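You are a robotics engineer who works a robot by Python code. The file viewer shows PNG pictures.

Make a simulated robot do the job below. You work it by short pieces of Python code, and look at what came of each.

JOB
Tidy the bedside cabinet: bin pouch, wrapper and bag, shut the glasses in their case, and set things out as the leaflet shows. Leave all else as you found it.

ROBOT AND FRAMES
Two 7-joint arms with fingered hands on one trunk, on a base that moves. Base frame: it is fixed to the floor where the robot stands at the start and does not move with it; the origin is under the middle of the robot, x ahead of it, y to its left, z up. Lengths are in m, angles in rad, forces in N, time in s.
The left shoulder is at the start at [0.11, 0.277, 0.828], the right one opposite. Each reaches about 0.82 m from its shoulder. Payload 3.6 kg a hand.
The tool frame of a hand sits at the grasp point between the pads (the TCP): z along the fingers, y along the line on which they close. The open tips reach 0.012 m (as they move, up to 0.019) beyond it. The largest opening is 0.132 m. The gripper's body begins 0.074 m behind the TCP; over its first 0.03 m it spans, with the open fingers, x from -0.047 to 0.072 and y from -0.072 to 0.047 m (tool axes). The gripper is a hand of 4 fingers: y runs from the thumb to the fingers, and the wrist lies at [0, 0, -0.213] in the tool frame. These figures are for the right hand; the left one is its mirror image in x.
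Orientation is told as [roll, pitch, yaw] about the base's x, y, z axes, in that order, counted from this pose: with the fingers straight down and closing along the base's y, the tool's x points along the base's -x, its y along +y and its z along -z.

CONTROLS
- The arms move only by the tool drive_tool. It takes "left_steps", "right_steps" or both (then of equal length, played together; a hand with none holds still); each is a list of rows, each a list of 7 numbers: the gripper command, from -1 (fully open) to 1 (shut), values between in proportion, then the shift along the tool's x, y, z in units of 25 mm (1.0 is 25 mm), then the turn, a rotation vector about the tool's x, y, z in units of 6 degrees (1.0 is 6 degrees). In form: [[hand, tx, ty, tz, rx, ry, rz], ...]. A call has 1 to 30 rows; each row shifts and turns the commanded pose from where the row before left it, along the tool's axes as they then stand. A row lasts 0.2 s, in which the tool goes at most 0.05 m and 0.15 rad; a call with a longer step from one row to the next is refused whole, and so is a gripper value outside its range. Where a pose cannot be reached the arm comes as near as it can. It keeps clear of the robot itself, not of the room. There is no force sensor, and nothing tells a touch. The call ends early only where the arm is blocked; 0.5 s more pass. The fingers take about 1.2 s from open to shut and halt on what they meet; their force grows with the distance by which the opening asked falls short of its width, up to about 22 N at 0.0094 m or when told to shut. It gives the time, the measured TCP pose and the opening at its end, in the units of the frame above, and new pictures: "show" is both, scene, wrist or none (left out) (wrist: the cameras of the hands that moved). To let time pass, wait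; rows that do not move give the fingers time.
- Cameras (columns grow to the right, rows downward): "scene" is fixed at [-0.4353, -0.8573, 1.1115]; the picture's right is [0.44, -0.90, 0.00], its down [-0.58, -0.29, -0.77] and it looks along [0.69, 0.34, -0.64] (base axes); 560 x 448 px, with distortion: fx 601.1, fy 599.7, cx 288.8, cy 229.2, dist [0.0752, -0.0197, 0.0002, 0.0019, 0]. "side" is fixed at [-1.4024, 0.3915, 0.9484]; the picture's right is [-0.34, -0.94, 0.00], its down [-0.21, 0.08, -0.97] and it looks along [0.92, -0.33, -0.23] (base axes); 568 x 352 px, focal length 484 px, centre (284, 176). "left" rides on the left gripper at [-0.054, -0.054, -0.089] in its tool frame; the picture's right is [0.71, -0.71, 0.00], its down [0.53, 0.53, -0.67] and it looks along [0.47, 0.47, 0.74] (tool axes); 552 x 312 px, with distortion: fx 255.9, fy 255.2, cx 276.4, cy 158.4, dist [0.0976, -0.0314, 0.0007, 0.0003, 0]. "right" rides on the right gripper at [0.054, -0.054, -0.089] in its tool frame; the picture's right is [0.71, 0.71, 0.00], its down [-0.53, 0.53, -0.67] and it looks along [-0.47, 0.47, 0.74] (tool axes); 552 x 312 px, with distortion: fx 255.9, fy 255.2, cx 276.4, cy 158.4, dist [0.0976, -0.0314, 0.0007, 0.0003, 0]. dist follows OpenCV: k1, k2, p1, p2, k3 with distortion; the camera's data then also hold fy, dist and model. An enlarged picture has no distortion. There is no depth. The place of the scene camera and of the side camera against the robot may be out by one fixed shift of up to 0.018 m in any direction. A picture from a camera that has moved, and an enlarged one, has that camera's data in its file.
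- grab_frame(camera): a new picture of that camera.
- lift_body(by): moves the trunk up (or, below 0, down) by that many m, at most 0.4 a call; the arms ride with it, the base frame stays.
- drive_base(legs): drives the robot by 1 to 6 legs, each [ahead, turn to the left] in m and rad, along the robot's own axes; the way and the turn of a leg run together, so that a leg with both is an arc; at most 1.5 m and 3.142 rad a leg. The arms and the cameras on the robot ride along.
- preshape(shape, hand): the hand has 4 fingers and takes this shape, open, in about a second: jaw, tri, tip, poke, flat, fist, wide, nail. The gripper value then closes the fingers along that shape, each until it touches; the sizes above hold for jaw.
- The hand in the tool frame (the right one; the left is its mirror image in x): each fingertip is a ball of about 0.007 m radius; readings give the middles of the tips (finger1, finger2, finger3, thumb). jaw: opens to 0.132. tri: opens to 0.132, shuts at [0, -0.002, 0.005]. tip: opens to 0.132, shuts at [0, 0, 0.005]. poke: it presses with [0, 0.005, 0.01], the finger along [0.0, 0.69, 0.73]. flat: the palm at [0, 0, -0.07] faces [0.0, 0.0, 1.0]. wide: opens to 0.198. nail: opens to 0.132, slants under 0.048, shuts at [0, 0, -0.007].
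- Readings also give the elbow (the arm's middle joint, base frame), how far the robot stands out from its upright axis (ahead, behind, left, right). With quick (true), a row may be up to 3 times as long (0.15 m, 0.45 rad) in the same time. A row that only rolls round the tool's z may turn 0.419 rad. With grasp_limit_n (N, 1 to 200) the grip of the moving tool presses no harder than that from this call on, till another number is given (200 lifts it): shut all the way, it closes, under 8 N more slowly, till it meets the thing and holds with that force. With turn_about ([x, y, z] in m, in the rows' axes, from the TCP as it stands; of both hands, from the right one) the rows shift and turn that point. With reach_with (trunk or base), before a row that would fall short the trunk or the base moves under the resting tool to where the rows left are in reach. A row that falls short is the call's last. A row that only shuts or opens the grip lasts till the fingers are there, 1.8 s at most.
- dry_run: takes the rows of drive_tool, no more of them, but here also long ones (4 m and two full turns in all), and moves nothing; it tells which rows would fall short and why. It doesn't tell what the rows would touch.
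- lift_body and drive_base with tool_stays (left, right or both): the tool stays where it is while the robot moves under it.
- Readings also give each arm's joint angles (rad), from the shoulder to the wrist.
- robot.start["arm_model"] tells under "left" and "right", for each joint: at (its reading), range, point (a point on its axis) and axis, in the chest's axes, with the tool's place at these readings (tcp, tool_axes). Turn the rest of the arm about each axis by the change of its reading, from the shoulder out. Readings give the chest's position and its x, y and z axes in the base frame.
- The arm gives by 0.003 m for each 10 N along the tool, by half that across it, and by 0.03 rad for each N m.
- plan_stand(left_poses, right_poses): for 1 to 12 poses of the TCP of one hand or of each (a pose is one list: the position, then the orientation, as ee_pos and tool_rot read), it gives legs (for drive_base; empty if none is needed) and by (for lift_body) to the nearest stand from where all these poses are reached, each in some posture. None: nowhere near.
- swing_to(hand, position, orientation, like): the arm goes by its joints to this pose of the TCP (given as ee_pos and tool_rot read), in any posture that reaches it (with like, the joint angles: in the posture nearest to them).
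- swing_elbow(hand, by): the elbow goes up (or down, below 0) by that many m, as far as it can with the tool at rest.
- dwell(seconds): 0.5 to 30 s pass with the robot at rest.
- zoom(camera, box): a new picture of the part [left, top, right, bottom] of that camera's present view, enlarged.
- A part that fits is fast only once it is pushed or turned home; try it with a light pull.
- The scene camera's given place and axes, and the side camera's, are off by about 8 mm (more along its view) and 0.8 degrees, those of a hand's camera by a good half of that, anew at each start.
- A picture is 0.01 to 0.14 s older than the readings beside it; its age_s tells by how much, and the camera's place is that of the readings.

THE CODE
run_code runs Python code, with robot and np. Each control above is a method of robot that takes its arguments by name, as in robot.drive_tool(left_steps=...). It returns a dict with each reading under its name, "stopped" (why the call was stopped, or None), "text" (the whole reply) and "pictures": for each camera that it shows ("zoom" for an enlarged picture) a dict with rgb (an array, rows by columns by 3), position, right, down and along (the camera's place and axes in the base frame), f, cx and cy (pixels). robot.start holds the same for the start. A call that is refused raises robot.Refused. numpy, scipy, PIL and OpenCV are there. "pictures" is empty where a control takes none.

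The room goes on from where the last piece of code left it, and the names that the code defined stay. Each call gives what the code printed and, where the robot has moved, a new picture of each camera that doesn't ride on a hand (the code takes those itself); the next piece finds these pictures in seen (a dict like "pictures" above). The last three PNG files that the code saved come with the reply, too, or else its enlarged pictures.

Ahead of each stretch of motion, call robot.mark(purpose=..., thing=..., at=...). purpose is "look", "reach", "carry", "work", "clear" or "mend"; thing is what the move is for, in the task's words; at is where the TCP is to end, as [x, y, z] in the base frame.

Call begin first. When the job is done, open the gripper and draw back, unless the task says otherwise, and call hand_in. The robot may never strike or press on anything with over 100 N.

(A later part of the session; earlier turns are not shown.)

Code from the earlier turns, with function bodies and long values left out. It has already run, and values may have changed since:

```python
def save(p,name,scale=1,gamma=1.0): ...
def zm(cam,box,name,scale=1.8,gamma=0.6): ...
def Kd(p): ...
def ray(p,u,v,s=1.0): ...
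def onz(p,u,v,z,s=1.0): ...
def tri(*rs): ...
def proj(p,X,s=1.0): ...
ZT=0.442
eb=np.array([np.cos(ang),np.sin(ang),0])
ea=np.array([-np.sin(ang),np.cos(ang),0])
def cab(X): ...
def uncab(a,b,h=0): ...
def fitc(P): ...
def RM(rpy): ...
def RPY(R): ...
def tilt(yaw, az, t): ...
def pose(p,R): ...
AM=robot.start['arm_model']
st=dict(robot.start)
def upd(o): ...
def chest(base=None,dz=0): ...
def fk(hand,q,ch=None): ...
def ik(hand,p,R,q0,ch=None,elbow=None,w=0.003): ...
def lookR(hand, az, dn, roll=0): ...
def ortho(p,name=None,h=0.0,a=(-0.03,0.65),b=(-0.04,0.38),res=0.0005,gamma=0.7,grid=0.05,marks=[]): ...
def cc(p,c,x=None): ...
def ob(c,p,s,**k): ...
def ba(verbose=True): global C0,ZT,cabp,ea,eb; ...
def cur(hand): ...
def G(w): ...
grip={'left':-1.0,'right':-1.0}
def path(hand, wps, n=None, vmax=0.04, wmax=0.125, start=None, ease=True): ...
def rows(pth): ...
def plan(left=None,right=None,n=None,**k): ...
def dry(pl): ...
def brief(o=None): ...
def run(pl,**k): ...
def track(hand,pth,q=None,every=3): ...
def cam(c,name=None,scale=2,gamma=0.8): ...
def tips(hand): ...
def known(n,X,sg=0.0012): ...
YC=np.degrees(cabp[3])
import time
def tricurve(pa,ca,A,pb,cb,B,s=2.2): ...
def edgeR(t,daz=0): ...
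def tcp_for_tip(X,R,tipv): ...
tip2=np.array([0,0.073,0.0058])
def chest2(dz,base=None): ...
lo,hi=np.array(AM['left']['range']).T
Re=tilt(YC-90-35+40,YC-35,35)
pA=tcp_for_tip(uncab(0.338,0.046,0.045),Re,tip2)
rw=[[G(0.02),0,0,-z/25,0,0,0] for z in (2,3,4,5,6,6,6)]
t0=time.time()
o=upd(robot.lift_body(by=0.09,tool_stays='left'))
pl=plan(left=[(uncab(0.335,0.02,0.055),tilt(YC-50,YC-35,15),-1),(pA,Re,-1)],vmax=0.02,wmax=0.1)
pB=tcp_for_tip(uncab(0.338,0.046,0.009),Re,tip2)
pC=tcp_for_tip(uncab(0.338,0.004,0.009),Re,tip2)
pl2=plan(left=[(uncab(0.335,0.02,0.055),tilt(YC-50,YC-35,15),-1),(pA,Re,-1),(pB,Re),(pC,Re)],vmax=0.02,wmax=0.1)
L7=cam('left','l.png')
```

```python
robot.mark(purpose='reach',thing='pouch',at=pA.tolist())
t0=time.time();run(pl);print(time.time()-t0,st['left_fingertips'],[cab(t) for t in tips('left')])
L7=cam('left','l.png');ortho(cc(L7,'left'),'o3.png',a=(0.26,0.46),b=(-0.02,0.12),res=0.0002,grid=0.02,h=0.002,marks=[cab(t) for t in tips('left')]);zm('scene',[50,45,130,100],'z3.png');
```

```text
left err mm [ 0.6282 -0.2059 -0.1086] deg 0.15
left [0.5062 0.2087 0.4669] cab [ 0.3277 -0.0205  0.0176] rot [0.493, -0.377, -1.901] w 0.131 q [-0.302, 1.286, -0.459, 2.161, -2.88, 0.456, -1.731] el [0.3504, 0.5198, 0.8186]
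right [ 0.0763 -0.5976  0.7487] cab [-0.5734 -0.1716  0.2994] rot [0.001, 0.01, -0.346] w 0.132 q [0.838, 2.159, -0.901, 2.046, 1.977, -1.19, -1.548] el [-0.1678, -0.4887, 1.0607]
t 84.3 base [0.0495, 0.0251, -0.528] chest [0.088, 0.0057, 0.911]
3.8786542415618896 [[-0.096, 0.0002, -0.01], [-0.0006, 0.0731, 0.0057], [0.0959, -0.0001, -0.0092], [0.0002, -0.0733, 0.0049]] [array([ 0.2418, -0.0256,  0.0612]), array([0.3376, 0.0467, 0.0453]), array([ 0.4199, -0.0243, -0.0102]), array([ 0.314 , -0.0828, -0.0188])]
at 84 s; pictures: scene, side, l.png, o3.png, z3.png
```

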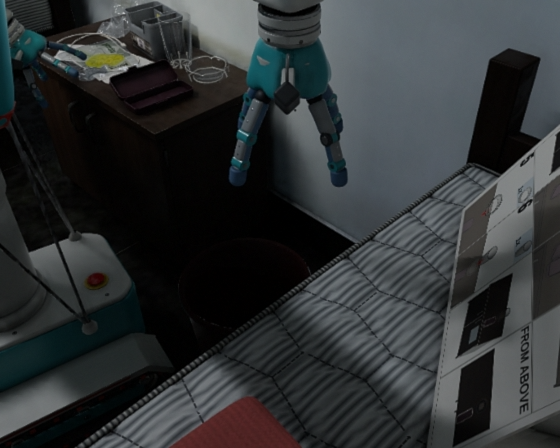

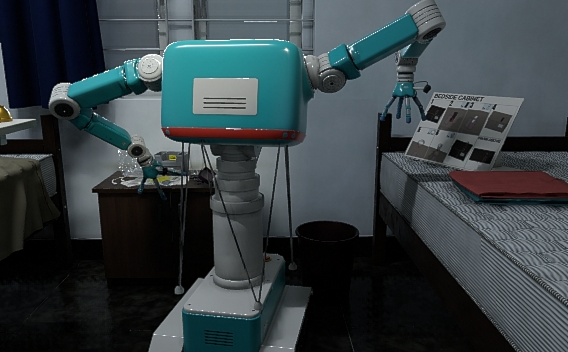

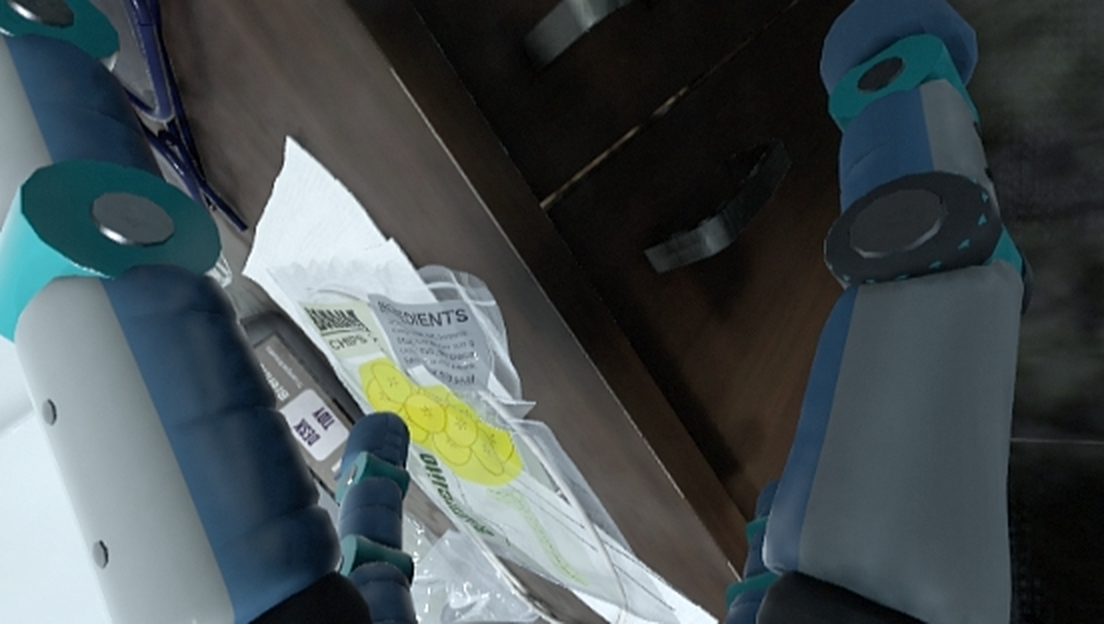

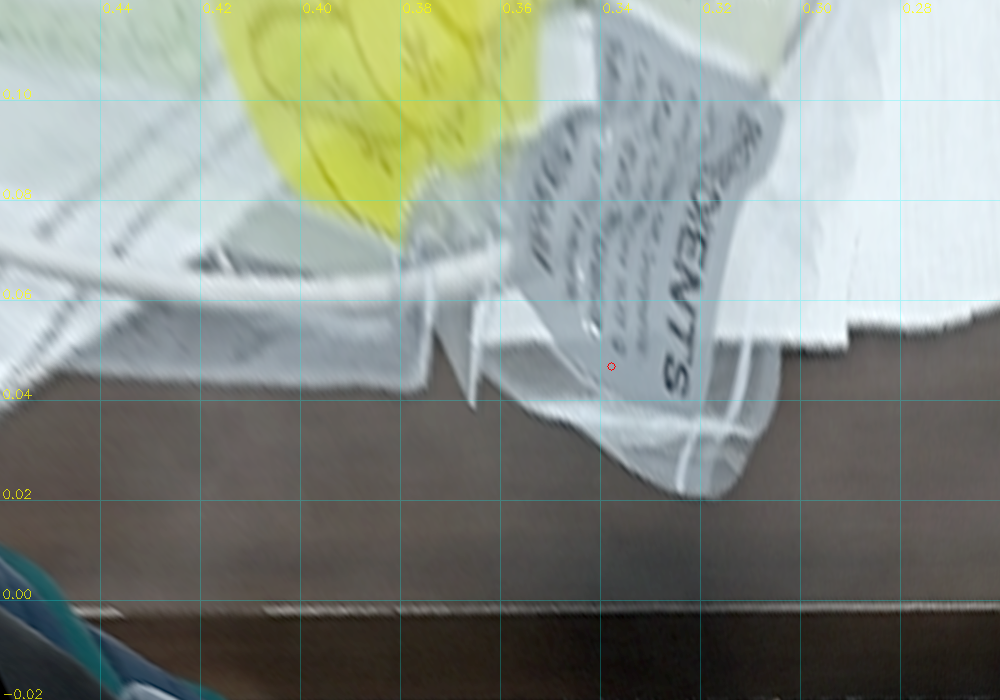

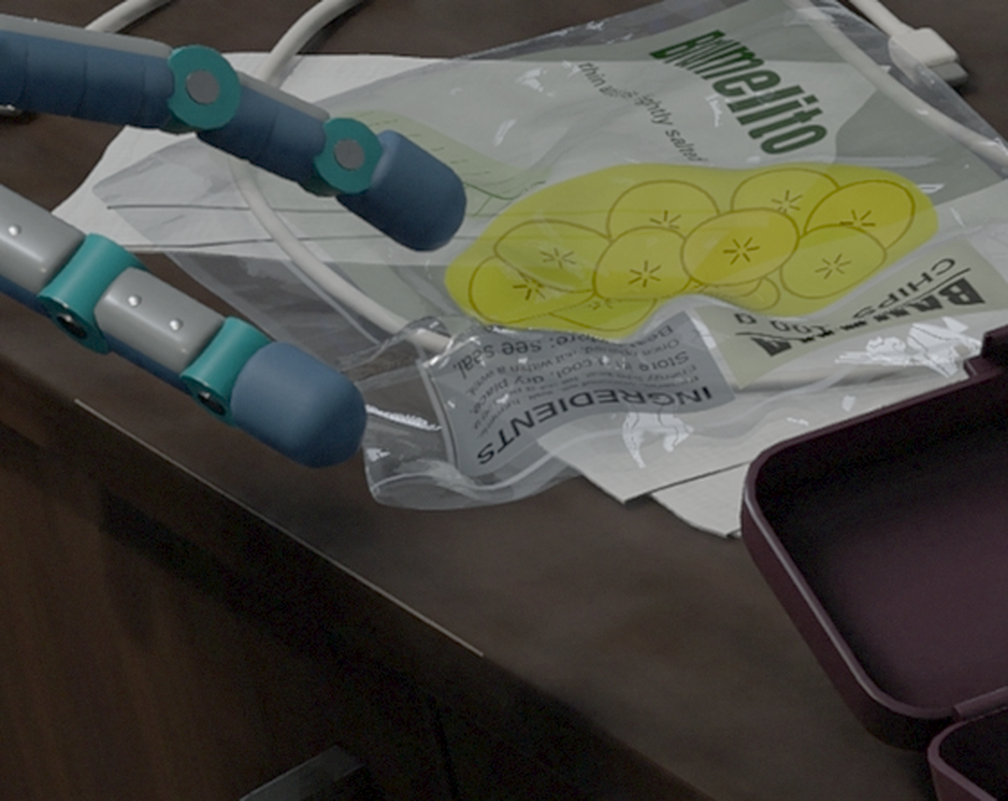

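```python
pB=tcp_for_tip(uncab(0.330,0.044,0.0085),Re,tip2);pC=tcp_for_tip(uncab(0.330,0.024,0.0085),Re,tip2)
robot.mark(purpose='work',thing='pouch',at=pC.tolist())
a1=path('left',[(pB,Re,-1)],n=6);a2=path('left',[(pC,Re,-1)],n=7,start=(pB,Re),ease=False)
rw=rows(a1)+[[-1,0,0,0,0,0,0]]+rows(a2)
t0=time.time();o=upd(robot.drive_tool(left_steps=rw));brief(o);print(time.time()-t0,st['left_fingertips'],[cab(t) for t in tips('left')])
L7=cam('left','l.png');zm('scene',[50,45,130,100],'z3.png');
```

```text
left [0.4827 0.208  0.4315] cab [ 0.3196 -0.0426 -0.0178] rot [0.491, -0.377, -1.912] w 0.131 q [-0.419, 0.96, -0.291, 2.08, -2.655, 0.511, -2.262] el [0.2683, 0.5121, 0.7556]
right [ 0.0763 -0.5976  0.7489] cab [-0.5734 -0.1716  0.2996] rot [0.001, 0.01, -0.346] w 0.132 q [0.838, 2.159, -0.901, 2.046, 1.977, -1.19, -1.548] el [-0.1678, -0.4887, 1.0607]
t 87.5 base [0.0495, 0.0251, -0.528] chest [0.088, 0.0057, 0.911]
13.278438806533813 [[-0.096, 0.0002, -0.01], [-0.0006, 0.0731, 0.0057], [0.0959, -0.0001, -0.0092], [0.0002, -0.0733, 0.0049]] [array([ 0.2337, -0.0486,  0.0258]), array([0.3287, 0.0248, 0.0098]), array([ 0.4118, -0.0454, -0.0456]), array([ 0.3066, -0.1051, -0.0541])]
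at 87 s; pictures: scene, side, l.png, z3.png
```

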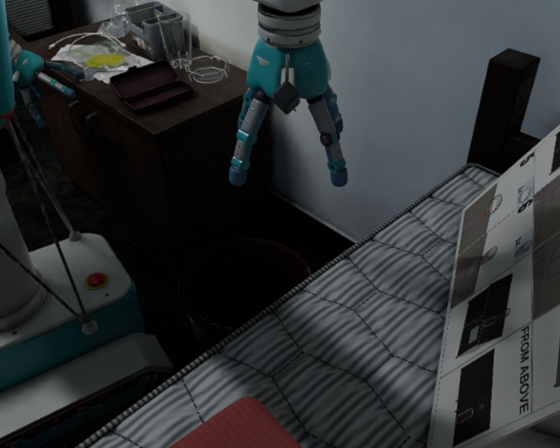

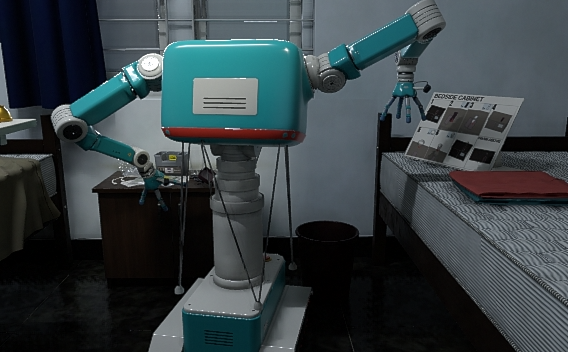

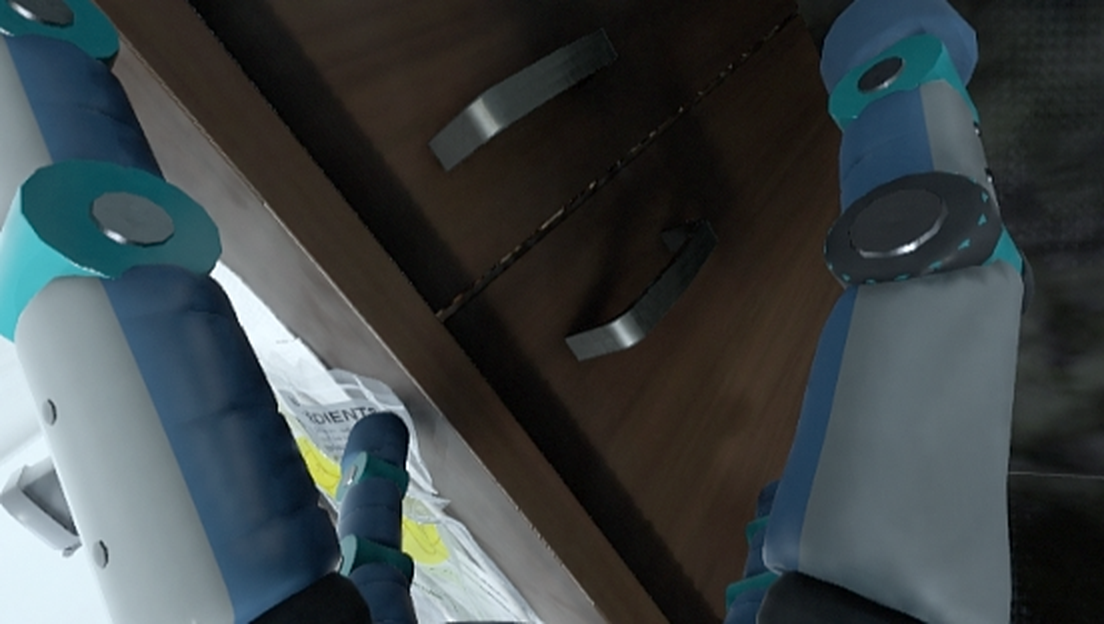

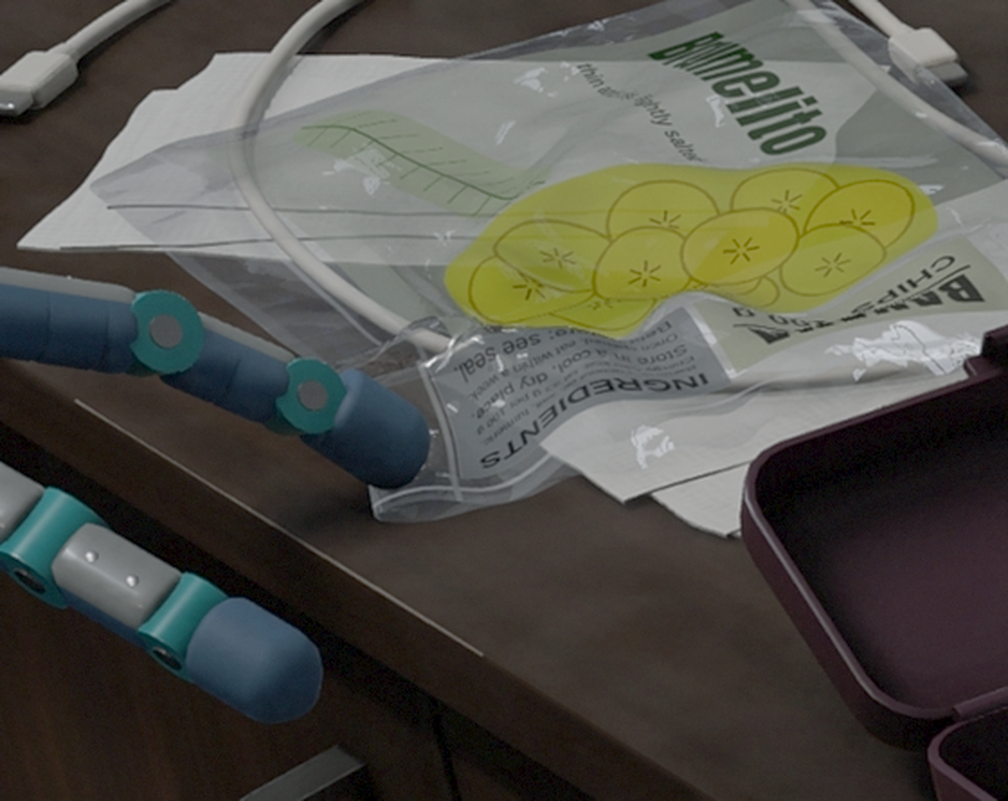

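```python
pU=tcp_for_tip(uncab(0.330,0.034,0.020),Re,tip2);pU2=tcp_for_tip(uncab(0.330,0.044,0.016),Re,tip2);pB=tcp_for_tip(uncab(0.330,0.044,0.0058),Re,tip2)
robot.mark(purpose='mend',thing='pouch',at=pB.tolist())
t0=time.time();run(plan(left=[(pU,Re),(pU2,Re),(pB,Re)],n=8));print(time.time()-t0,st['left_fingertips'],[cab(t) for t in tips('left')])
zm('scene',[60,55,110,90],'z3.png');zm('side',[145,172,185,195],'z2.png',scale=2,gamma=0.7);
```

```text
left err mm [1.0687 0.6425 1.3914] deg 0.16
left [0.5022 0.2026 0.4292] cab [ 0.3207 -0.0224 -0.0201] rot [0.495, -0.377, -1.903] w 0.1317 q [-0.354, 0.97, -0.307, 2.04, -2.621, 0.522, -2.258] el [0.2852, 0.5036, 0.7458]
right [ 0.0761 -0.5976  0.7489] cab [-0.5735 -0.1718  0.2996] rot [0.001, 0.01, -0.346] w 0.132 q [0.838, 2.159, -0.901, 2.046, 1.977, -1.19, -1.548] el [-0.1678, -0.4887, 1.0607]
t 89.4 base [0.0495, 0.0251, -0.528] chest [0.0879, 0.0057, 0.911]
8.675879001617432 [[-0.096, 0.0002, -0.01], [-0.0001, 0.0745, 0.0042], [0.0959, -0.0001, -0.0092], [0.0002, -0.0733, 0.0049]] [array([ 0.2348, -0.0277,  0.0235]), array([0.3317, 0.0453, 0.0094]), array([ 0.4129, -0.026 , -0.048 ]), array([ 0.307 , -0.0846, -0.0566])]
at 89 s; pictures: scene, side, z3.png, z2.png
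```

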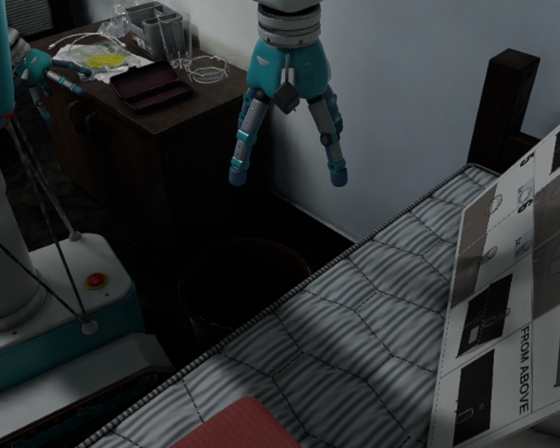

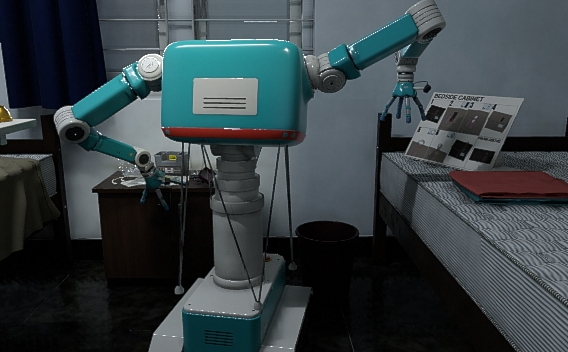

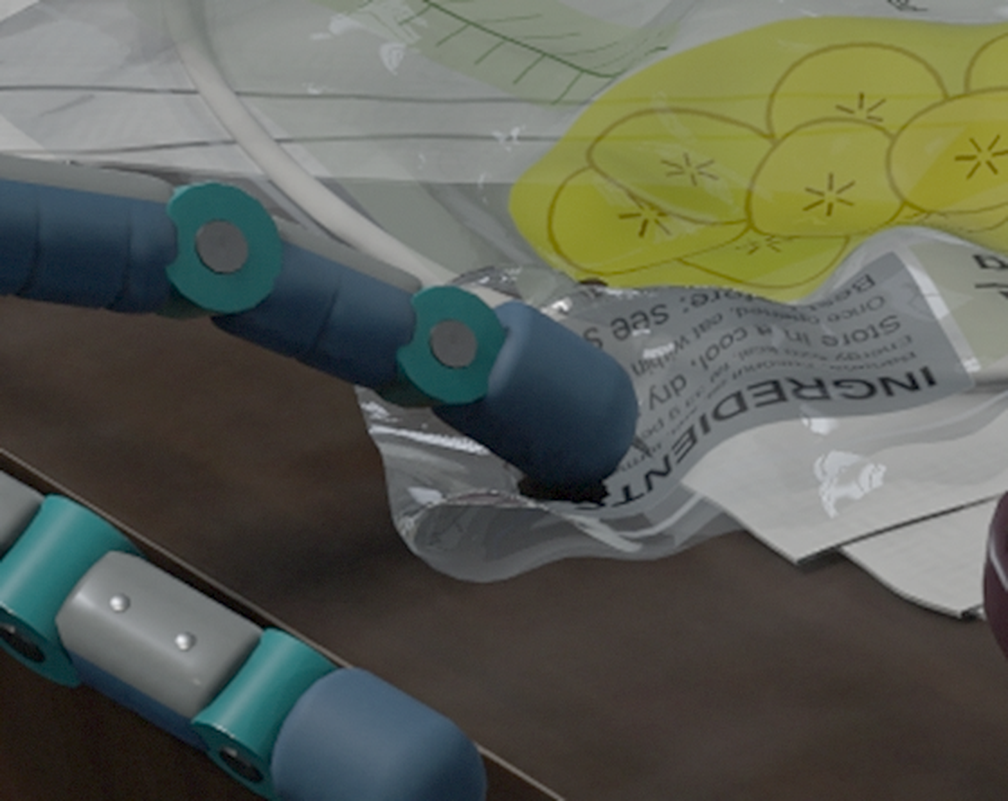

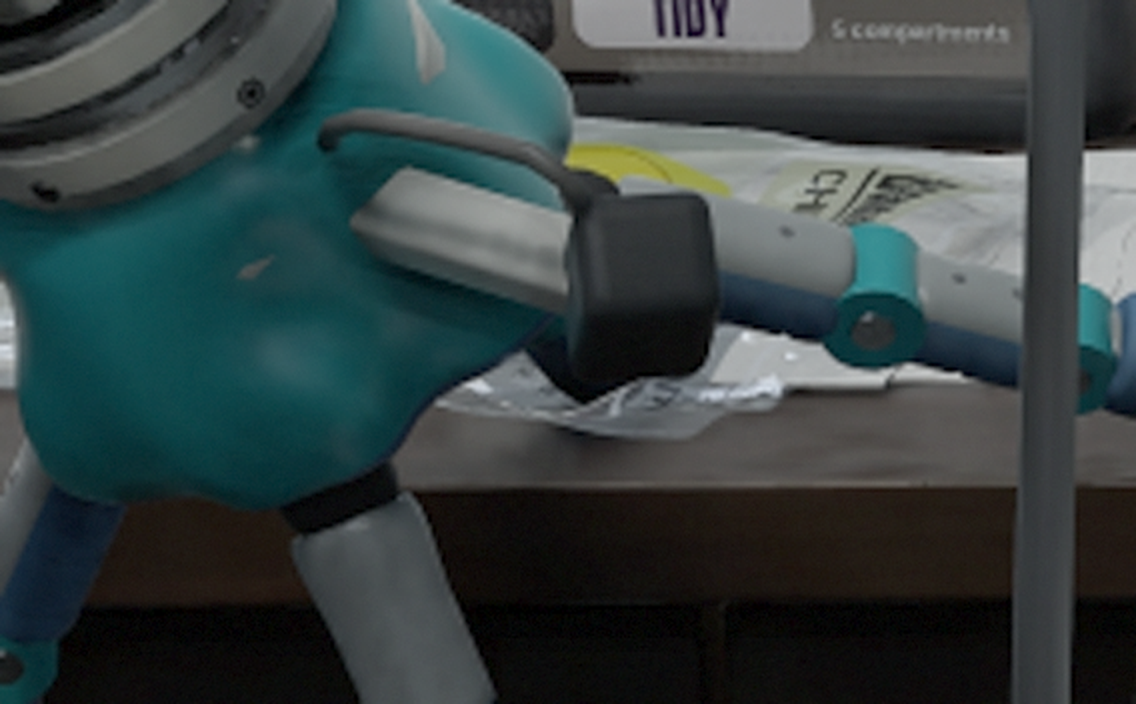

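```python
P,R=cur('left');pC=P-0.02*eb+[0,0,-0.001]
robot.mark(purpose='work',thing='pouch',at=pC.tolist())
t0=time.time();run(plan(left=[(P-0.002*eb+[0,0,-0.001],R),(pC,R)],n=9));print(time.time()-t0,st['left_fingertips'],[cab(t) for t in tips('left')])
zm('scene',[50,45,130,100],'z3.png');
```

```text
left err mm [ 0.6615 -1.5611 -0.4   ] deg 0.28
left [0.4839 0.2074 0.4278] cab [ 0.3194 -0.0412 -0.0215] rot [0.499, -0.375, -1.907] w 0.1317 q [-0.436, 0.897, -0.246, 2.07, -2.611, 0.531, -2.361] el [0.255, 0.5067, 0.7443]
right [ 0.0779 -0.5982  0.7483] cab [-0.5735 -0.1699  0.299 ] rot [-0.001, 0.012, -0.346] w 0.132 q [0.838, 2.159, -0.901, 2.046, 1.977, -1.19, -1.548] el [-0.1719, -0.4862, 1.0619]
t 91.7 base [0.0495, 0.0251, -0.528] chest [0.0895, 0.0037, 0.9114]
17.92847442626953 [[-0.0959, 0.0007, -0.0091], [-0.0002, 0.0726, 0.0055], [0.0959, -0.0001, -0.0092], [-0.0004, -0.0719, 0.0038]] [array([ 0.2333, -0.0461,  0.0213]), array([0.3294, 0.0253, 0.0064]), array([ 0.4117, -0.0446, -0.0492]), array([ 0.306 , -0.1027, -0.0565])]
at 92 s; pictures: scene, side, z3.png
```

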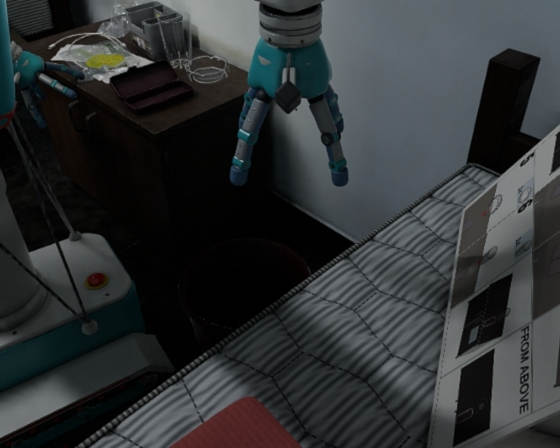

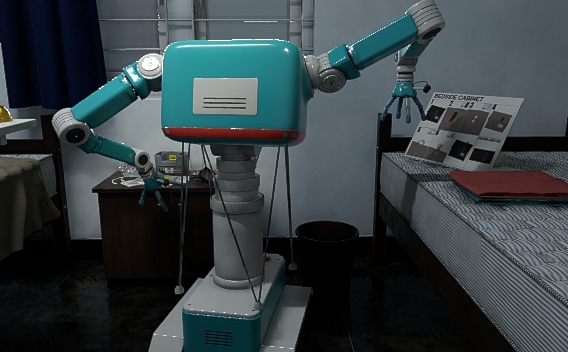

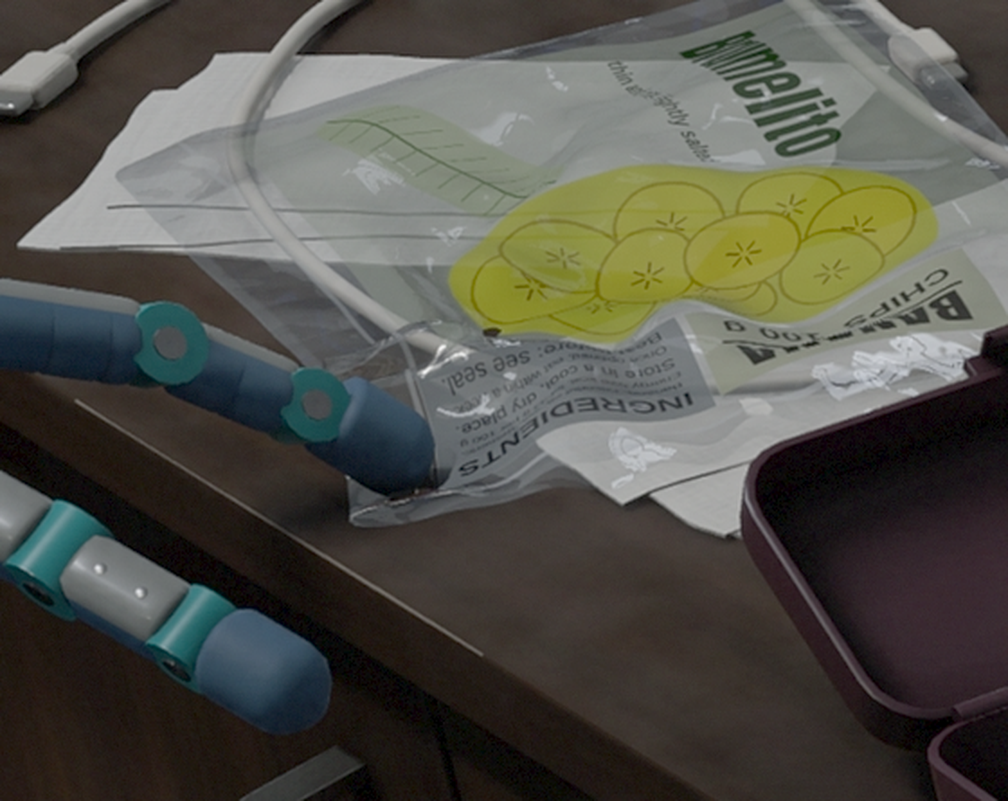

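```python
Zb=zm('scene',[52,40,142,92],'z2.png',scale=2.3)
Zc=zm('side',[110,165,190,195],'z3.png',scale=2.2,gamma=0.7)
Za=zm('left',[130,170,330,312],'z1.png',scale=2.2,gamma=1.0)
```

```text
at 92 s; pictures: z2.png, z3.png, z1.png
```

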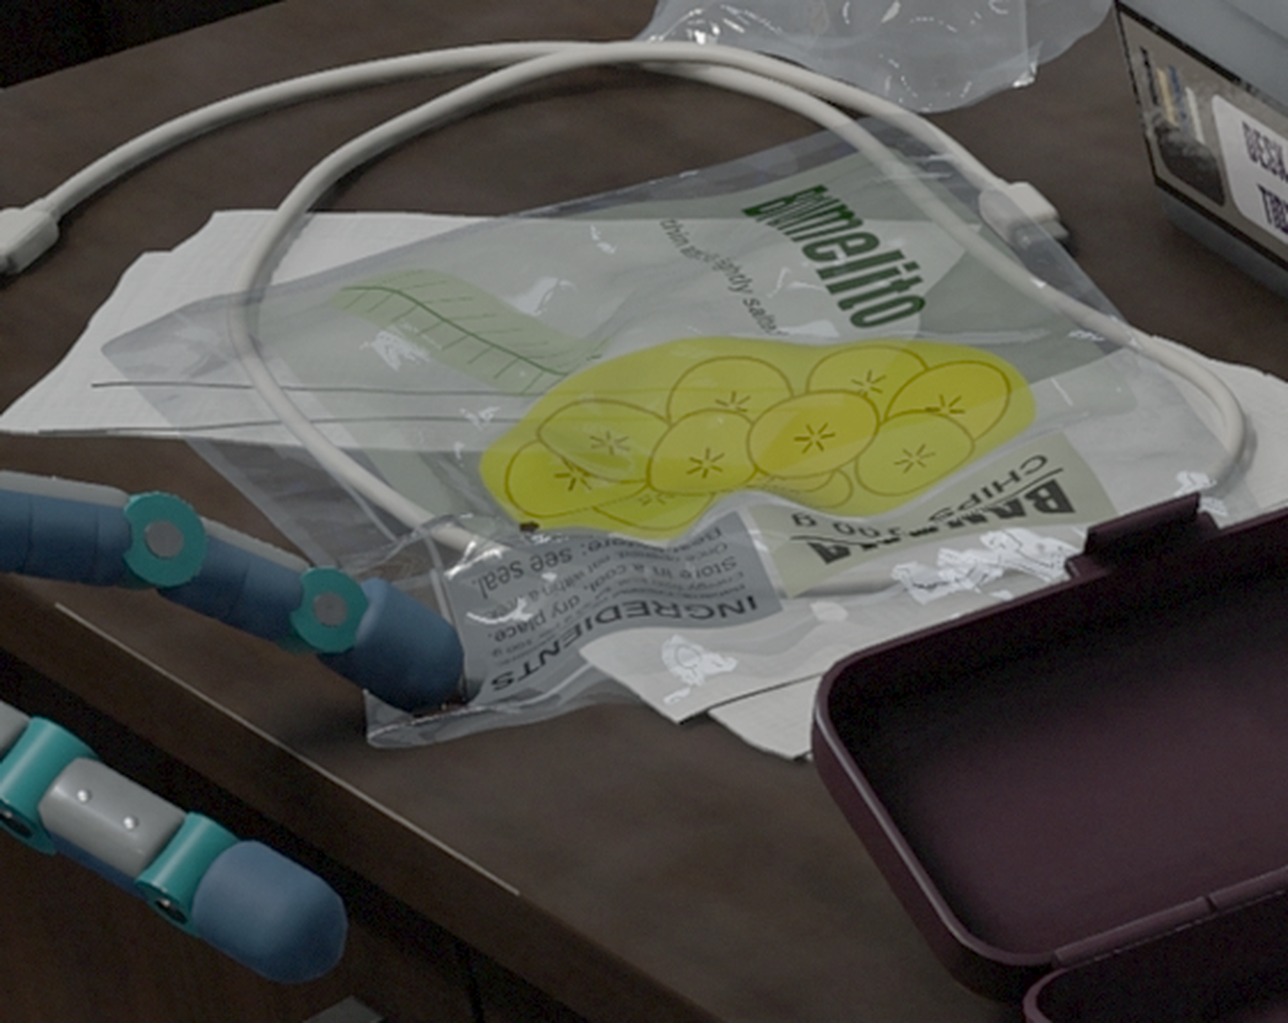

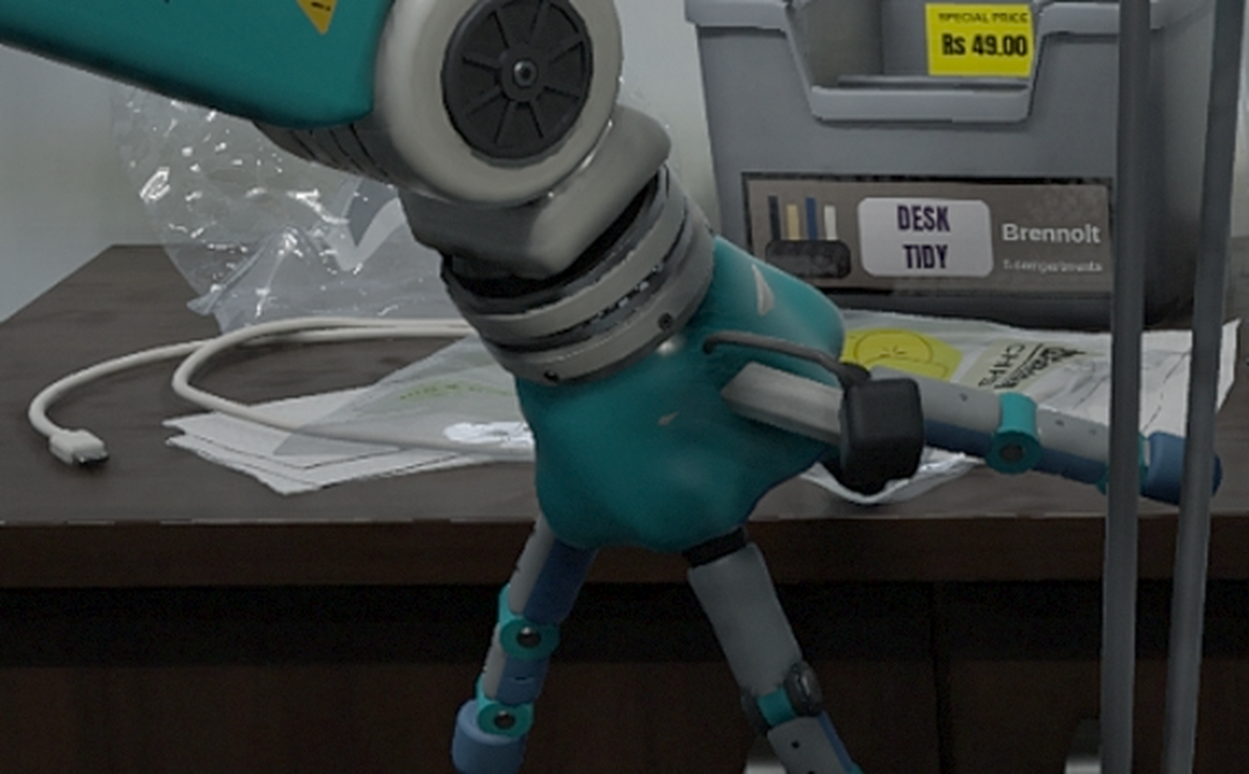

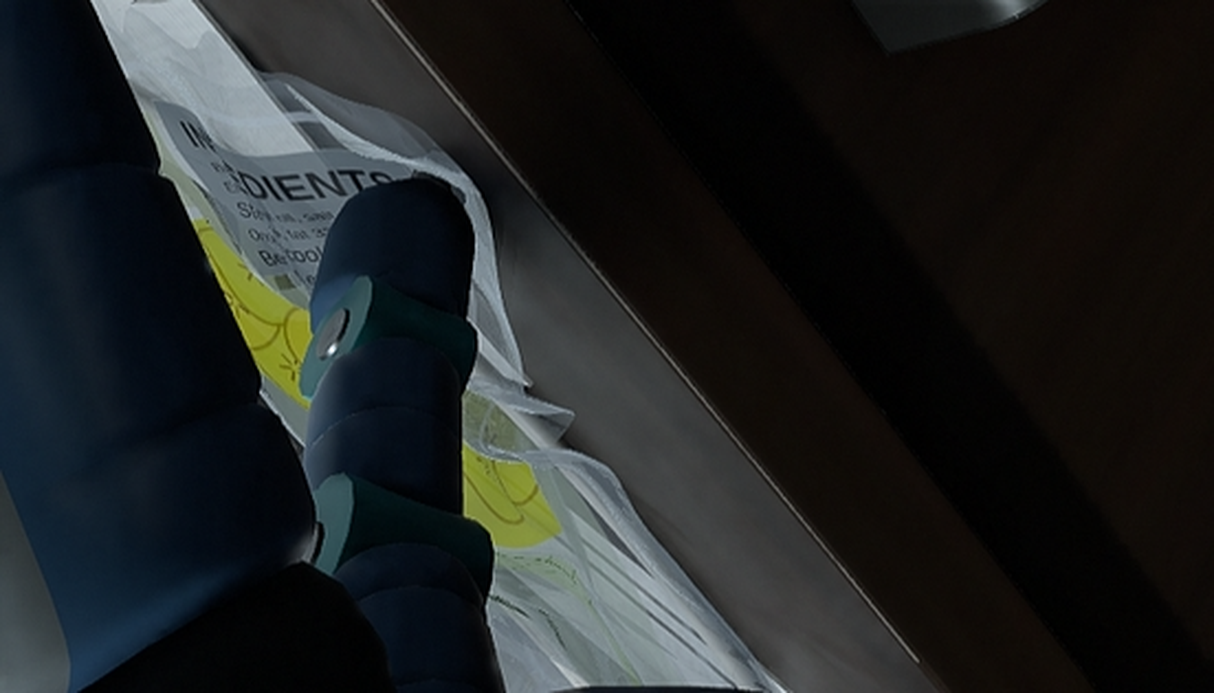

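```python
def tricurve2(pa,ca,sa,A,pb,cb,sb,B):
    B=np.array(B,float);t=np.linspace(0,len(B)-1,200);Bi=np.c_[np.interp(t,range(len(B)),B[:,0]),np.interp(t,range(len(B)),B[:,1])]
    rb=[ray(cc(pb,cb),u,v,sb) for u,v in Bi]
    for a_ in A:
        ra=ray(cc(pa,ca),*a_,sa);res=[tri(ra,x) for x in rb];i=int(np.argmin([x[1][0] for x in res]));print(a_,Bi[i].round(),cab(res[i][0]),round(res[i][1][0],4))
X,e=tri(ray(cc(Zb,'scene'),103,350,2.3),ray(cc(Zc,'side'),275,452,2.2));print('left corner',cab(X),e)
X,e=tri(ray(cc(Zb,'scene'),333,289,2.3),ray(cc(Zc,'side'),400,398,2.2));print('leaf',cab(X),e)
print('left edge');tricurve2(Zb,'scene',2.3,[(200,300),(350,255),(520,212),(700,165)],Zc,'side',2.2,[(275,452),(310,420),(370,388),(430,356),(478,335)])
print('front edge');tricurve2(Za,'left',2.2,[(765,685),(700,600),(640,520),(610,470),(560,448)],Zb,'scene',2.3,[(103,350),(170,435),(250,515),(305,565),(330,555),(400,530)])
print('corner');tricurve2(Za,'left',2.2,[(525,385),(495,260),(470,185),(420,125),(330,90),(260,75)],Zb,'scene',2.3,[(340,660),(368,700),(368,740),(430,742),(520,720),(600,700),(640,690)])
print('dent',cab(onz(cc(Zb,'scene'),530,527,ZT,2.3)))
```

```text
left corner [0.4916 0.0531 0.0042] [0.0013645728059727613, 0.0013645728059727624]
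leaf [0.4681 0.0875 0.011 ] [0.0005261679002049494, 0.0005261679002050288]
left edge
(200, 300) [295. 434.] [0.4928 0.0737 0.0052] 0.0
(350, 255) [331. 409.] [0.4916 0.103  0.0048] 0.0
(520, 212) [381. 382.] [0.4869 0.135  0.0044] 0.0
(700, 165) [463. 342.] [0.4724 0.1649 0.0085] 0.0
front edge
(765, 685) [209. 474.] [0.4218 0.0361 0.0075] 0.0
(700, 600) [252. 517.] [0.4015 0.0328 0.0073] 0.0001
(640, 520) [292. 553.] [0.3844 0.0307 0.0069] 0.0
(610, 470) [305. 565.] [0.3753 0.0287 0.0072] 0.0012
(560, 448) [305. 565.] [0.3655 0.0244 0.0115] 0.0016
corner
(525, 385) [340. 660.] [0.3515 0.0191 0.0063] 0.0036
(495, 260) [359. 688.] [0.3375 0.0155 0.0036] 0.0
(470, 185) [368. 728.] [0.3271 0.0106 0.0016] 0.0
(420, 125) [422. 742.] [0.3189 0.0154 0.0002] 0.0
(330, 90) [510. 722.] [0.3107 0.0276 0.0022] 0.0
(260, 75) [368. 731.] [ 0.301  -0.0012  0.0143] 0.0
dent [0.3781 0.0711 0.    ]
at 92 s; pictures: none, as the robot has not moved
```

```python
P,R=cur('left');pC=P-0.012*eb+[0,0,-0.003]
robot.mark(purpose='work',thing='pouch',at=pC.tolist())
rw=rows(path('left',[(P+[0,0,-0.003],R)],n=2))+[[-1,0,0,0,0,0,0]]+rows(path('left',[(pC,R)],n=8,start=(P+[0,0,-0.003],R),ease=False))
t0=time.time();o=upd(robot.drive_tool(left_steps=rw));brief(o);print(time.time()-t0,st['left_fingertips'],[cab(t) for t in tips('left')])
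Zb2_=zm('scene',[52,40,142,92],'z2.png',scale=2.3)
```

```text
left [0.4791 0.2092 0.4278] cab [ 0.3196 -0.0464 -0.0215] rot [0.516, -0.373, -1.912] w 0.1314 q [-0.456, 0.881, -0.241, 2.073, -2.635, 0.515, -2.365] el [0.2459, 0.5072, 0.7422]
right [ 0.075  -0.5986  0.7466] cab [-0.5748 -0.1725  0.2973] rot [0.001, 0.01, -0.346] w 0.132 q [0.838, 2.161, -0.901, 2.046, 1.979, -1.192, -1.548] el [-0.169, -0.4898, 1.0616]
t 94.1 base [0.0495, 0.0251, -0.528] chest [0.0863, 0.0064, 0.9099]
29.460948705673218 [[-0.0959, 0.0007, -0.0091], [-0.0005, 0.0724, 0.0049], [0.0959, -0.0001, -0.0092], [-0.0004, -0.0719, 0.0038]] [array([ 0.2334, -0.0517,  0.0211]), array([0.3295, 0.0192, 0.0079]), array([ 0.4119, -0.0494, -0.0491]), array([ 0.3062, -0.1073, -0.0575])]
at 94 s; pictures: scene, side, z2.png
```

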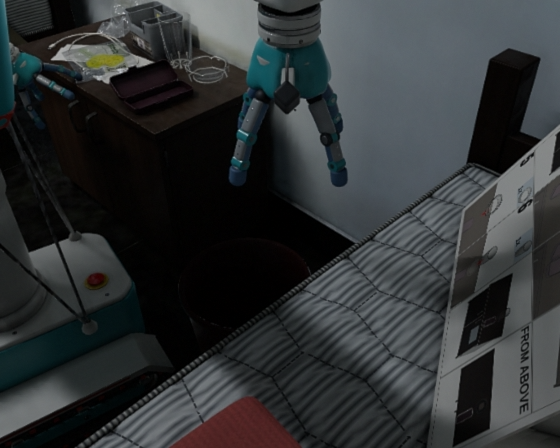

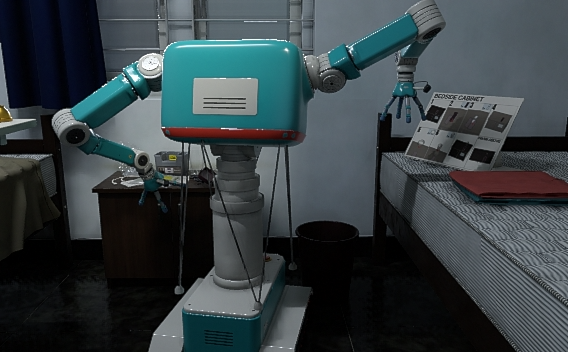

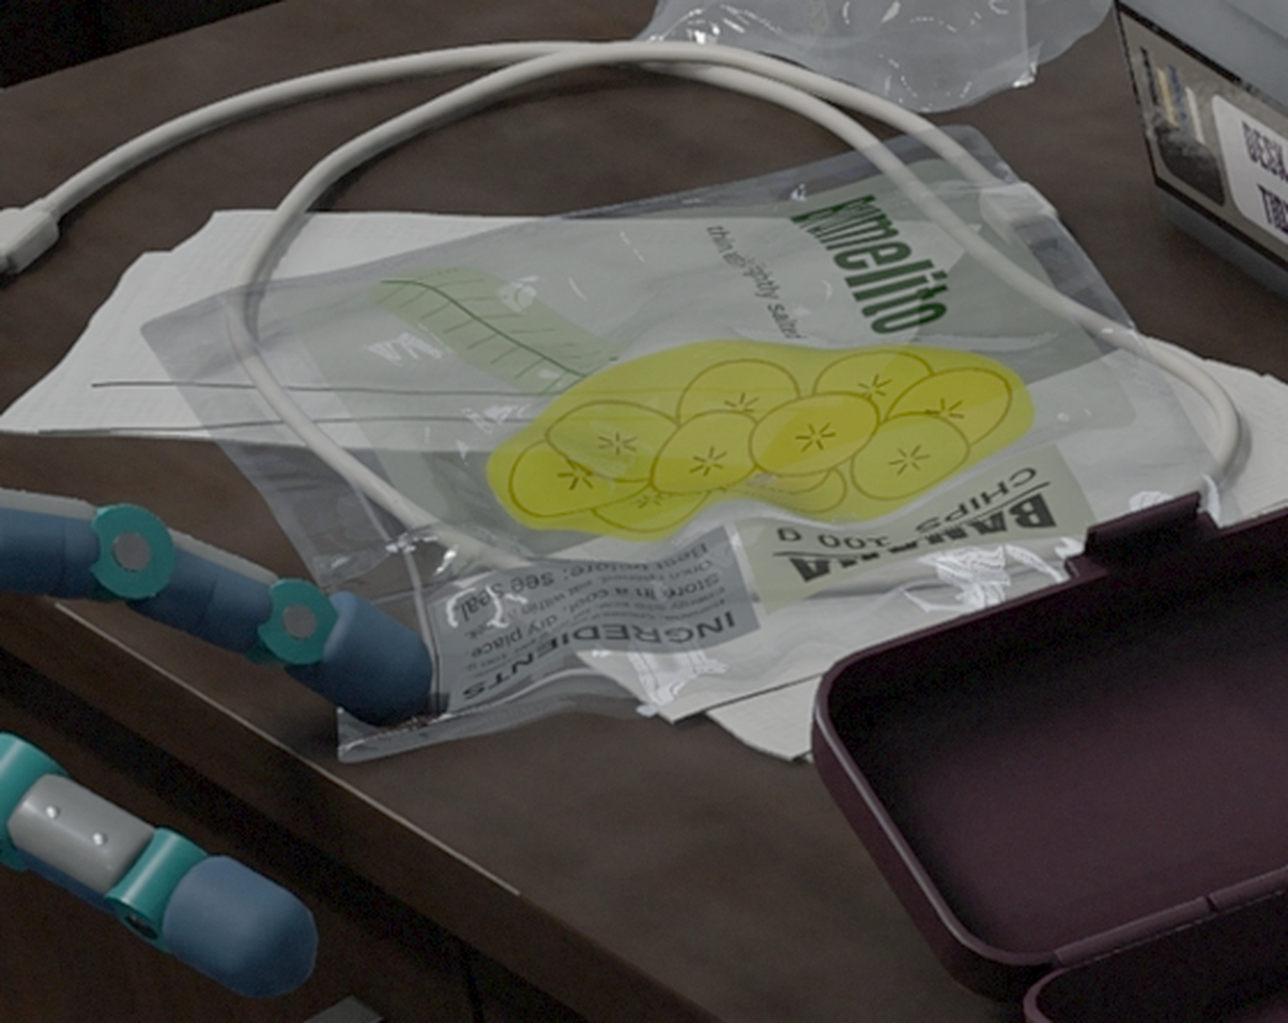

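```python
P,R=cur('left');pC=P-0.015*eb+[0,0,-0.0015]
robot.mark(purpose='work',thing='pouch',at=pC.tolist())
rw=rows(path('left',[(P-0.002*eb+[0,0,-0.0015],Re),(pC,Re)],n=9,ease=False))
t0=time.time();o=upd(robot.drive_tool(left_steps=rw));brief(o);print(time.time()-t0,st['left_fingertips'],[cab(t) for t in tips('left')])
Zb2_=zm('scene',[52,40,142,92],'z2.png',scale=2.3)
```

```text
left [0.4677 0.2131 0.4275] cab [ 0.3197 -0.0584 -0.0218] rot [0.504, -0.379, -1.909] w 0.1317 q [-0.485, 0.881, -0.241, 2.087, -2.641, 0.504, -2.363] el [0.2397, 0.5109, 0.746]
right [ 0.0772 -0.599   0.7479] cab [-0.5745 -0.1703  0.2986] rot [-0.001, 0.012, -0.346] w 0.132 q [0.838, 2.159, -0.901, 2.046, 1.977, -1.19, -1.548] el [-0.169, -0.4898, 1.0616]
t 96.2 base [0.0495, 0.0251, -0.528] chest [0.0884, 0.004, 0.9109]
23.86198663711548 [[-0.0959, 0.0007, -0.0091], [-0.0006, 0.0732, 0.0051], [0.0959, -0.0001, -0.0092], [0.0004, -0.0719, 0.0063]] [array([ 0.2337, -0.0634,  0.0214]), array([0.3296, 0.0083, 0.0071]), array([ 0.4118, -0.0616, -0.0499]), array([ 0.306 , -0.1185, -0.0594])]
at 96 s; pictures: scene, side, z2.png
```

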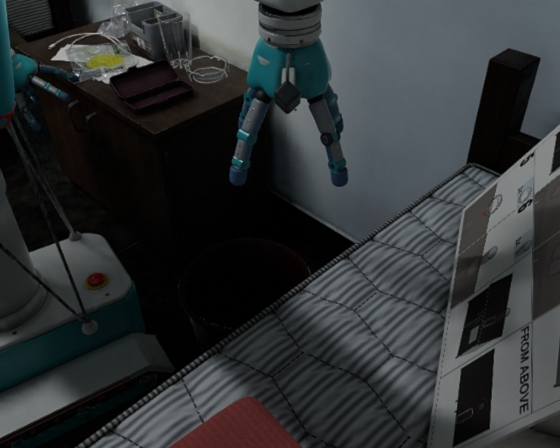

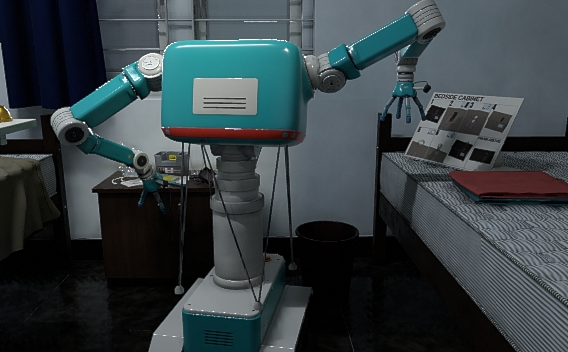

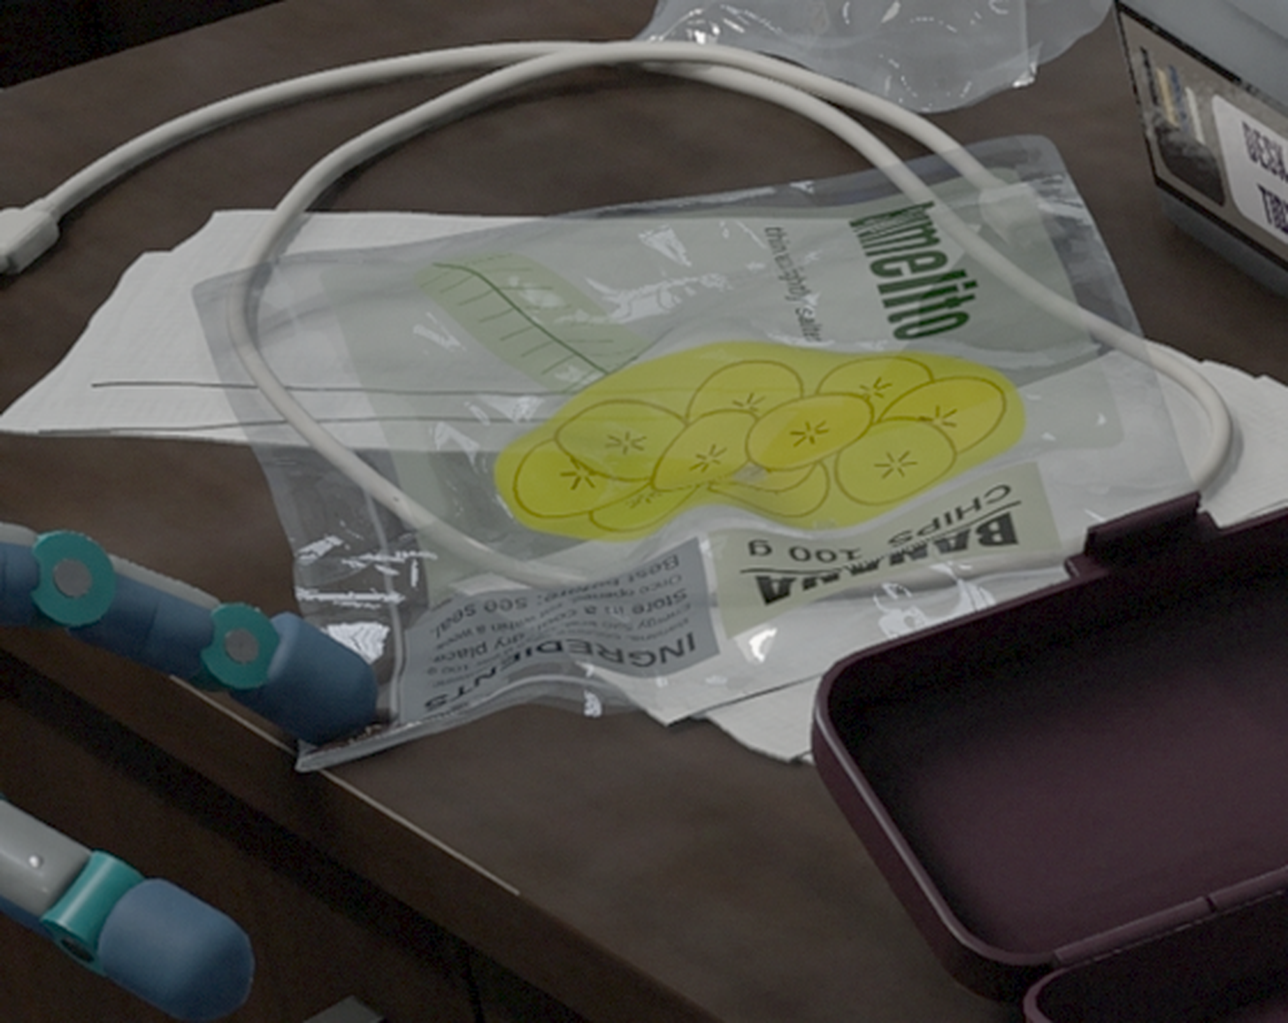

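```python
T_=lambda a,b,h: tcp_for_tip(uncab(a,b,h),Re,tip2)
robot.mark(purpose='work',thing='pouch',at=T_(0.345,0.02,0.004).tolist())
t0=time.time();run(plan(left=[(T_(0.331,0.008,0.018),Re),(T_(0.338,0.025,0.026),Re),(T_(0.345,0.041,0.020),Re),(T_(0.345,0.041,0.0035),Re)],n=12));print(time.time()-t0,st['left_fingertips'],[cab(t) for t in tips('left')])
P,R=cur('left');pC=P-0.02*eb+[0,0,-0.0012]
t0=time.time();run(plan(left=[(P-0.002*eb+[0,0,-0.0012],Re),(pC,Re)],n=11,ease=False));print(time.time()-t0,st['left_fingertips'],[cab(t) for t in tips('left')])
Zb2_=zm('scene',[48,42,138,94],'z2.png',scale=2.3)
```

```text
left err mm [-6.8579  3.5673  2.5914] deg 0.68
left [0.4962 0.2207 0.4281] cab [ 0.3359 -0.0338 -0.0212] rot [0.48, -0.38, -1.897] w 0.1316 q [-0.41, 0.977, -0.258, 2.032, -2.525, 0.492, -2.356] el [0.2732, 0.5112, 0.7569]
right [ 0.0766 -0.599   0.7468] cab [-0.5746 -0.1709  0.2975] rot [0.001, 0.007, -0.347] w 0.132 q [0.838, 2.159, -0.901, 2.046, 1.977, -1.19, -1.548] el [-0.1699, -0.4895, 1.062]
t 98.9 base [0.0495, 0.0251, -0.528] chest [0.0864, 0.0048, 0.9104]
25.355677366256714 [[-0.0959, 0.0007, -0.0091], [-0.0004, 0.0733, 0.005], [0.0959, -0.0001, -0.0092], [-0.0003, -0.0723, 0.0047]] [array([ 0.25  , -0.0376,  0.0221]), array([0.3463, 0.0336, 0.0062]), array([ 0.428 , -0.0379, -0.0493]), array([ 0.3219, -0.0958, -0.056 ])]
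left err mm [11.7615 -4.5611 -1.2   ] deg 1.23
left [0.489  0.2225 0.4257] cab [ 0.3354 -0.0412 -0.0236] rot [0.515, -0.376, -1.908] w 0.1316 q [-0.459, 0.935, -0.241, 2.042, -2.588, 0.461, -2.363] el [0.2588, 0.5156, 0.7515]
right [ 0.0773 -0.5987  0.7493] cab [-0.5741 -0.1703  0.3   ] rot [0.0, 0.009, -0.347] w 0.132 q [0.841, 2.164, -0.899, 2.046, 1.983, -1.192, -1.55] el [-0.1733, -0.4897, 1.0636]
t 101.6 base [0.0495, 0.0251, -0.528] chest [0.0873, 0.0037, 0.9093]
20.609029531478882 [[-0.0959, 0.0007, -0.0091], [-0.0004, 0.0733, 0.005], [0.0959, -0.0001, -0.0092], [-0.0003, -0.072, 0.0049]] [array([ 0.2493, -0.0462,  0.0193]), array([0.3458, 0.0252, 0.006 ]), array([ 0.4275, -0.0446, -0.0514]), array([ 0.3213, -0.1016, -0.0605])]
at 102 s; pictures: scene, side, z2.png
```

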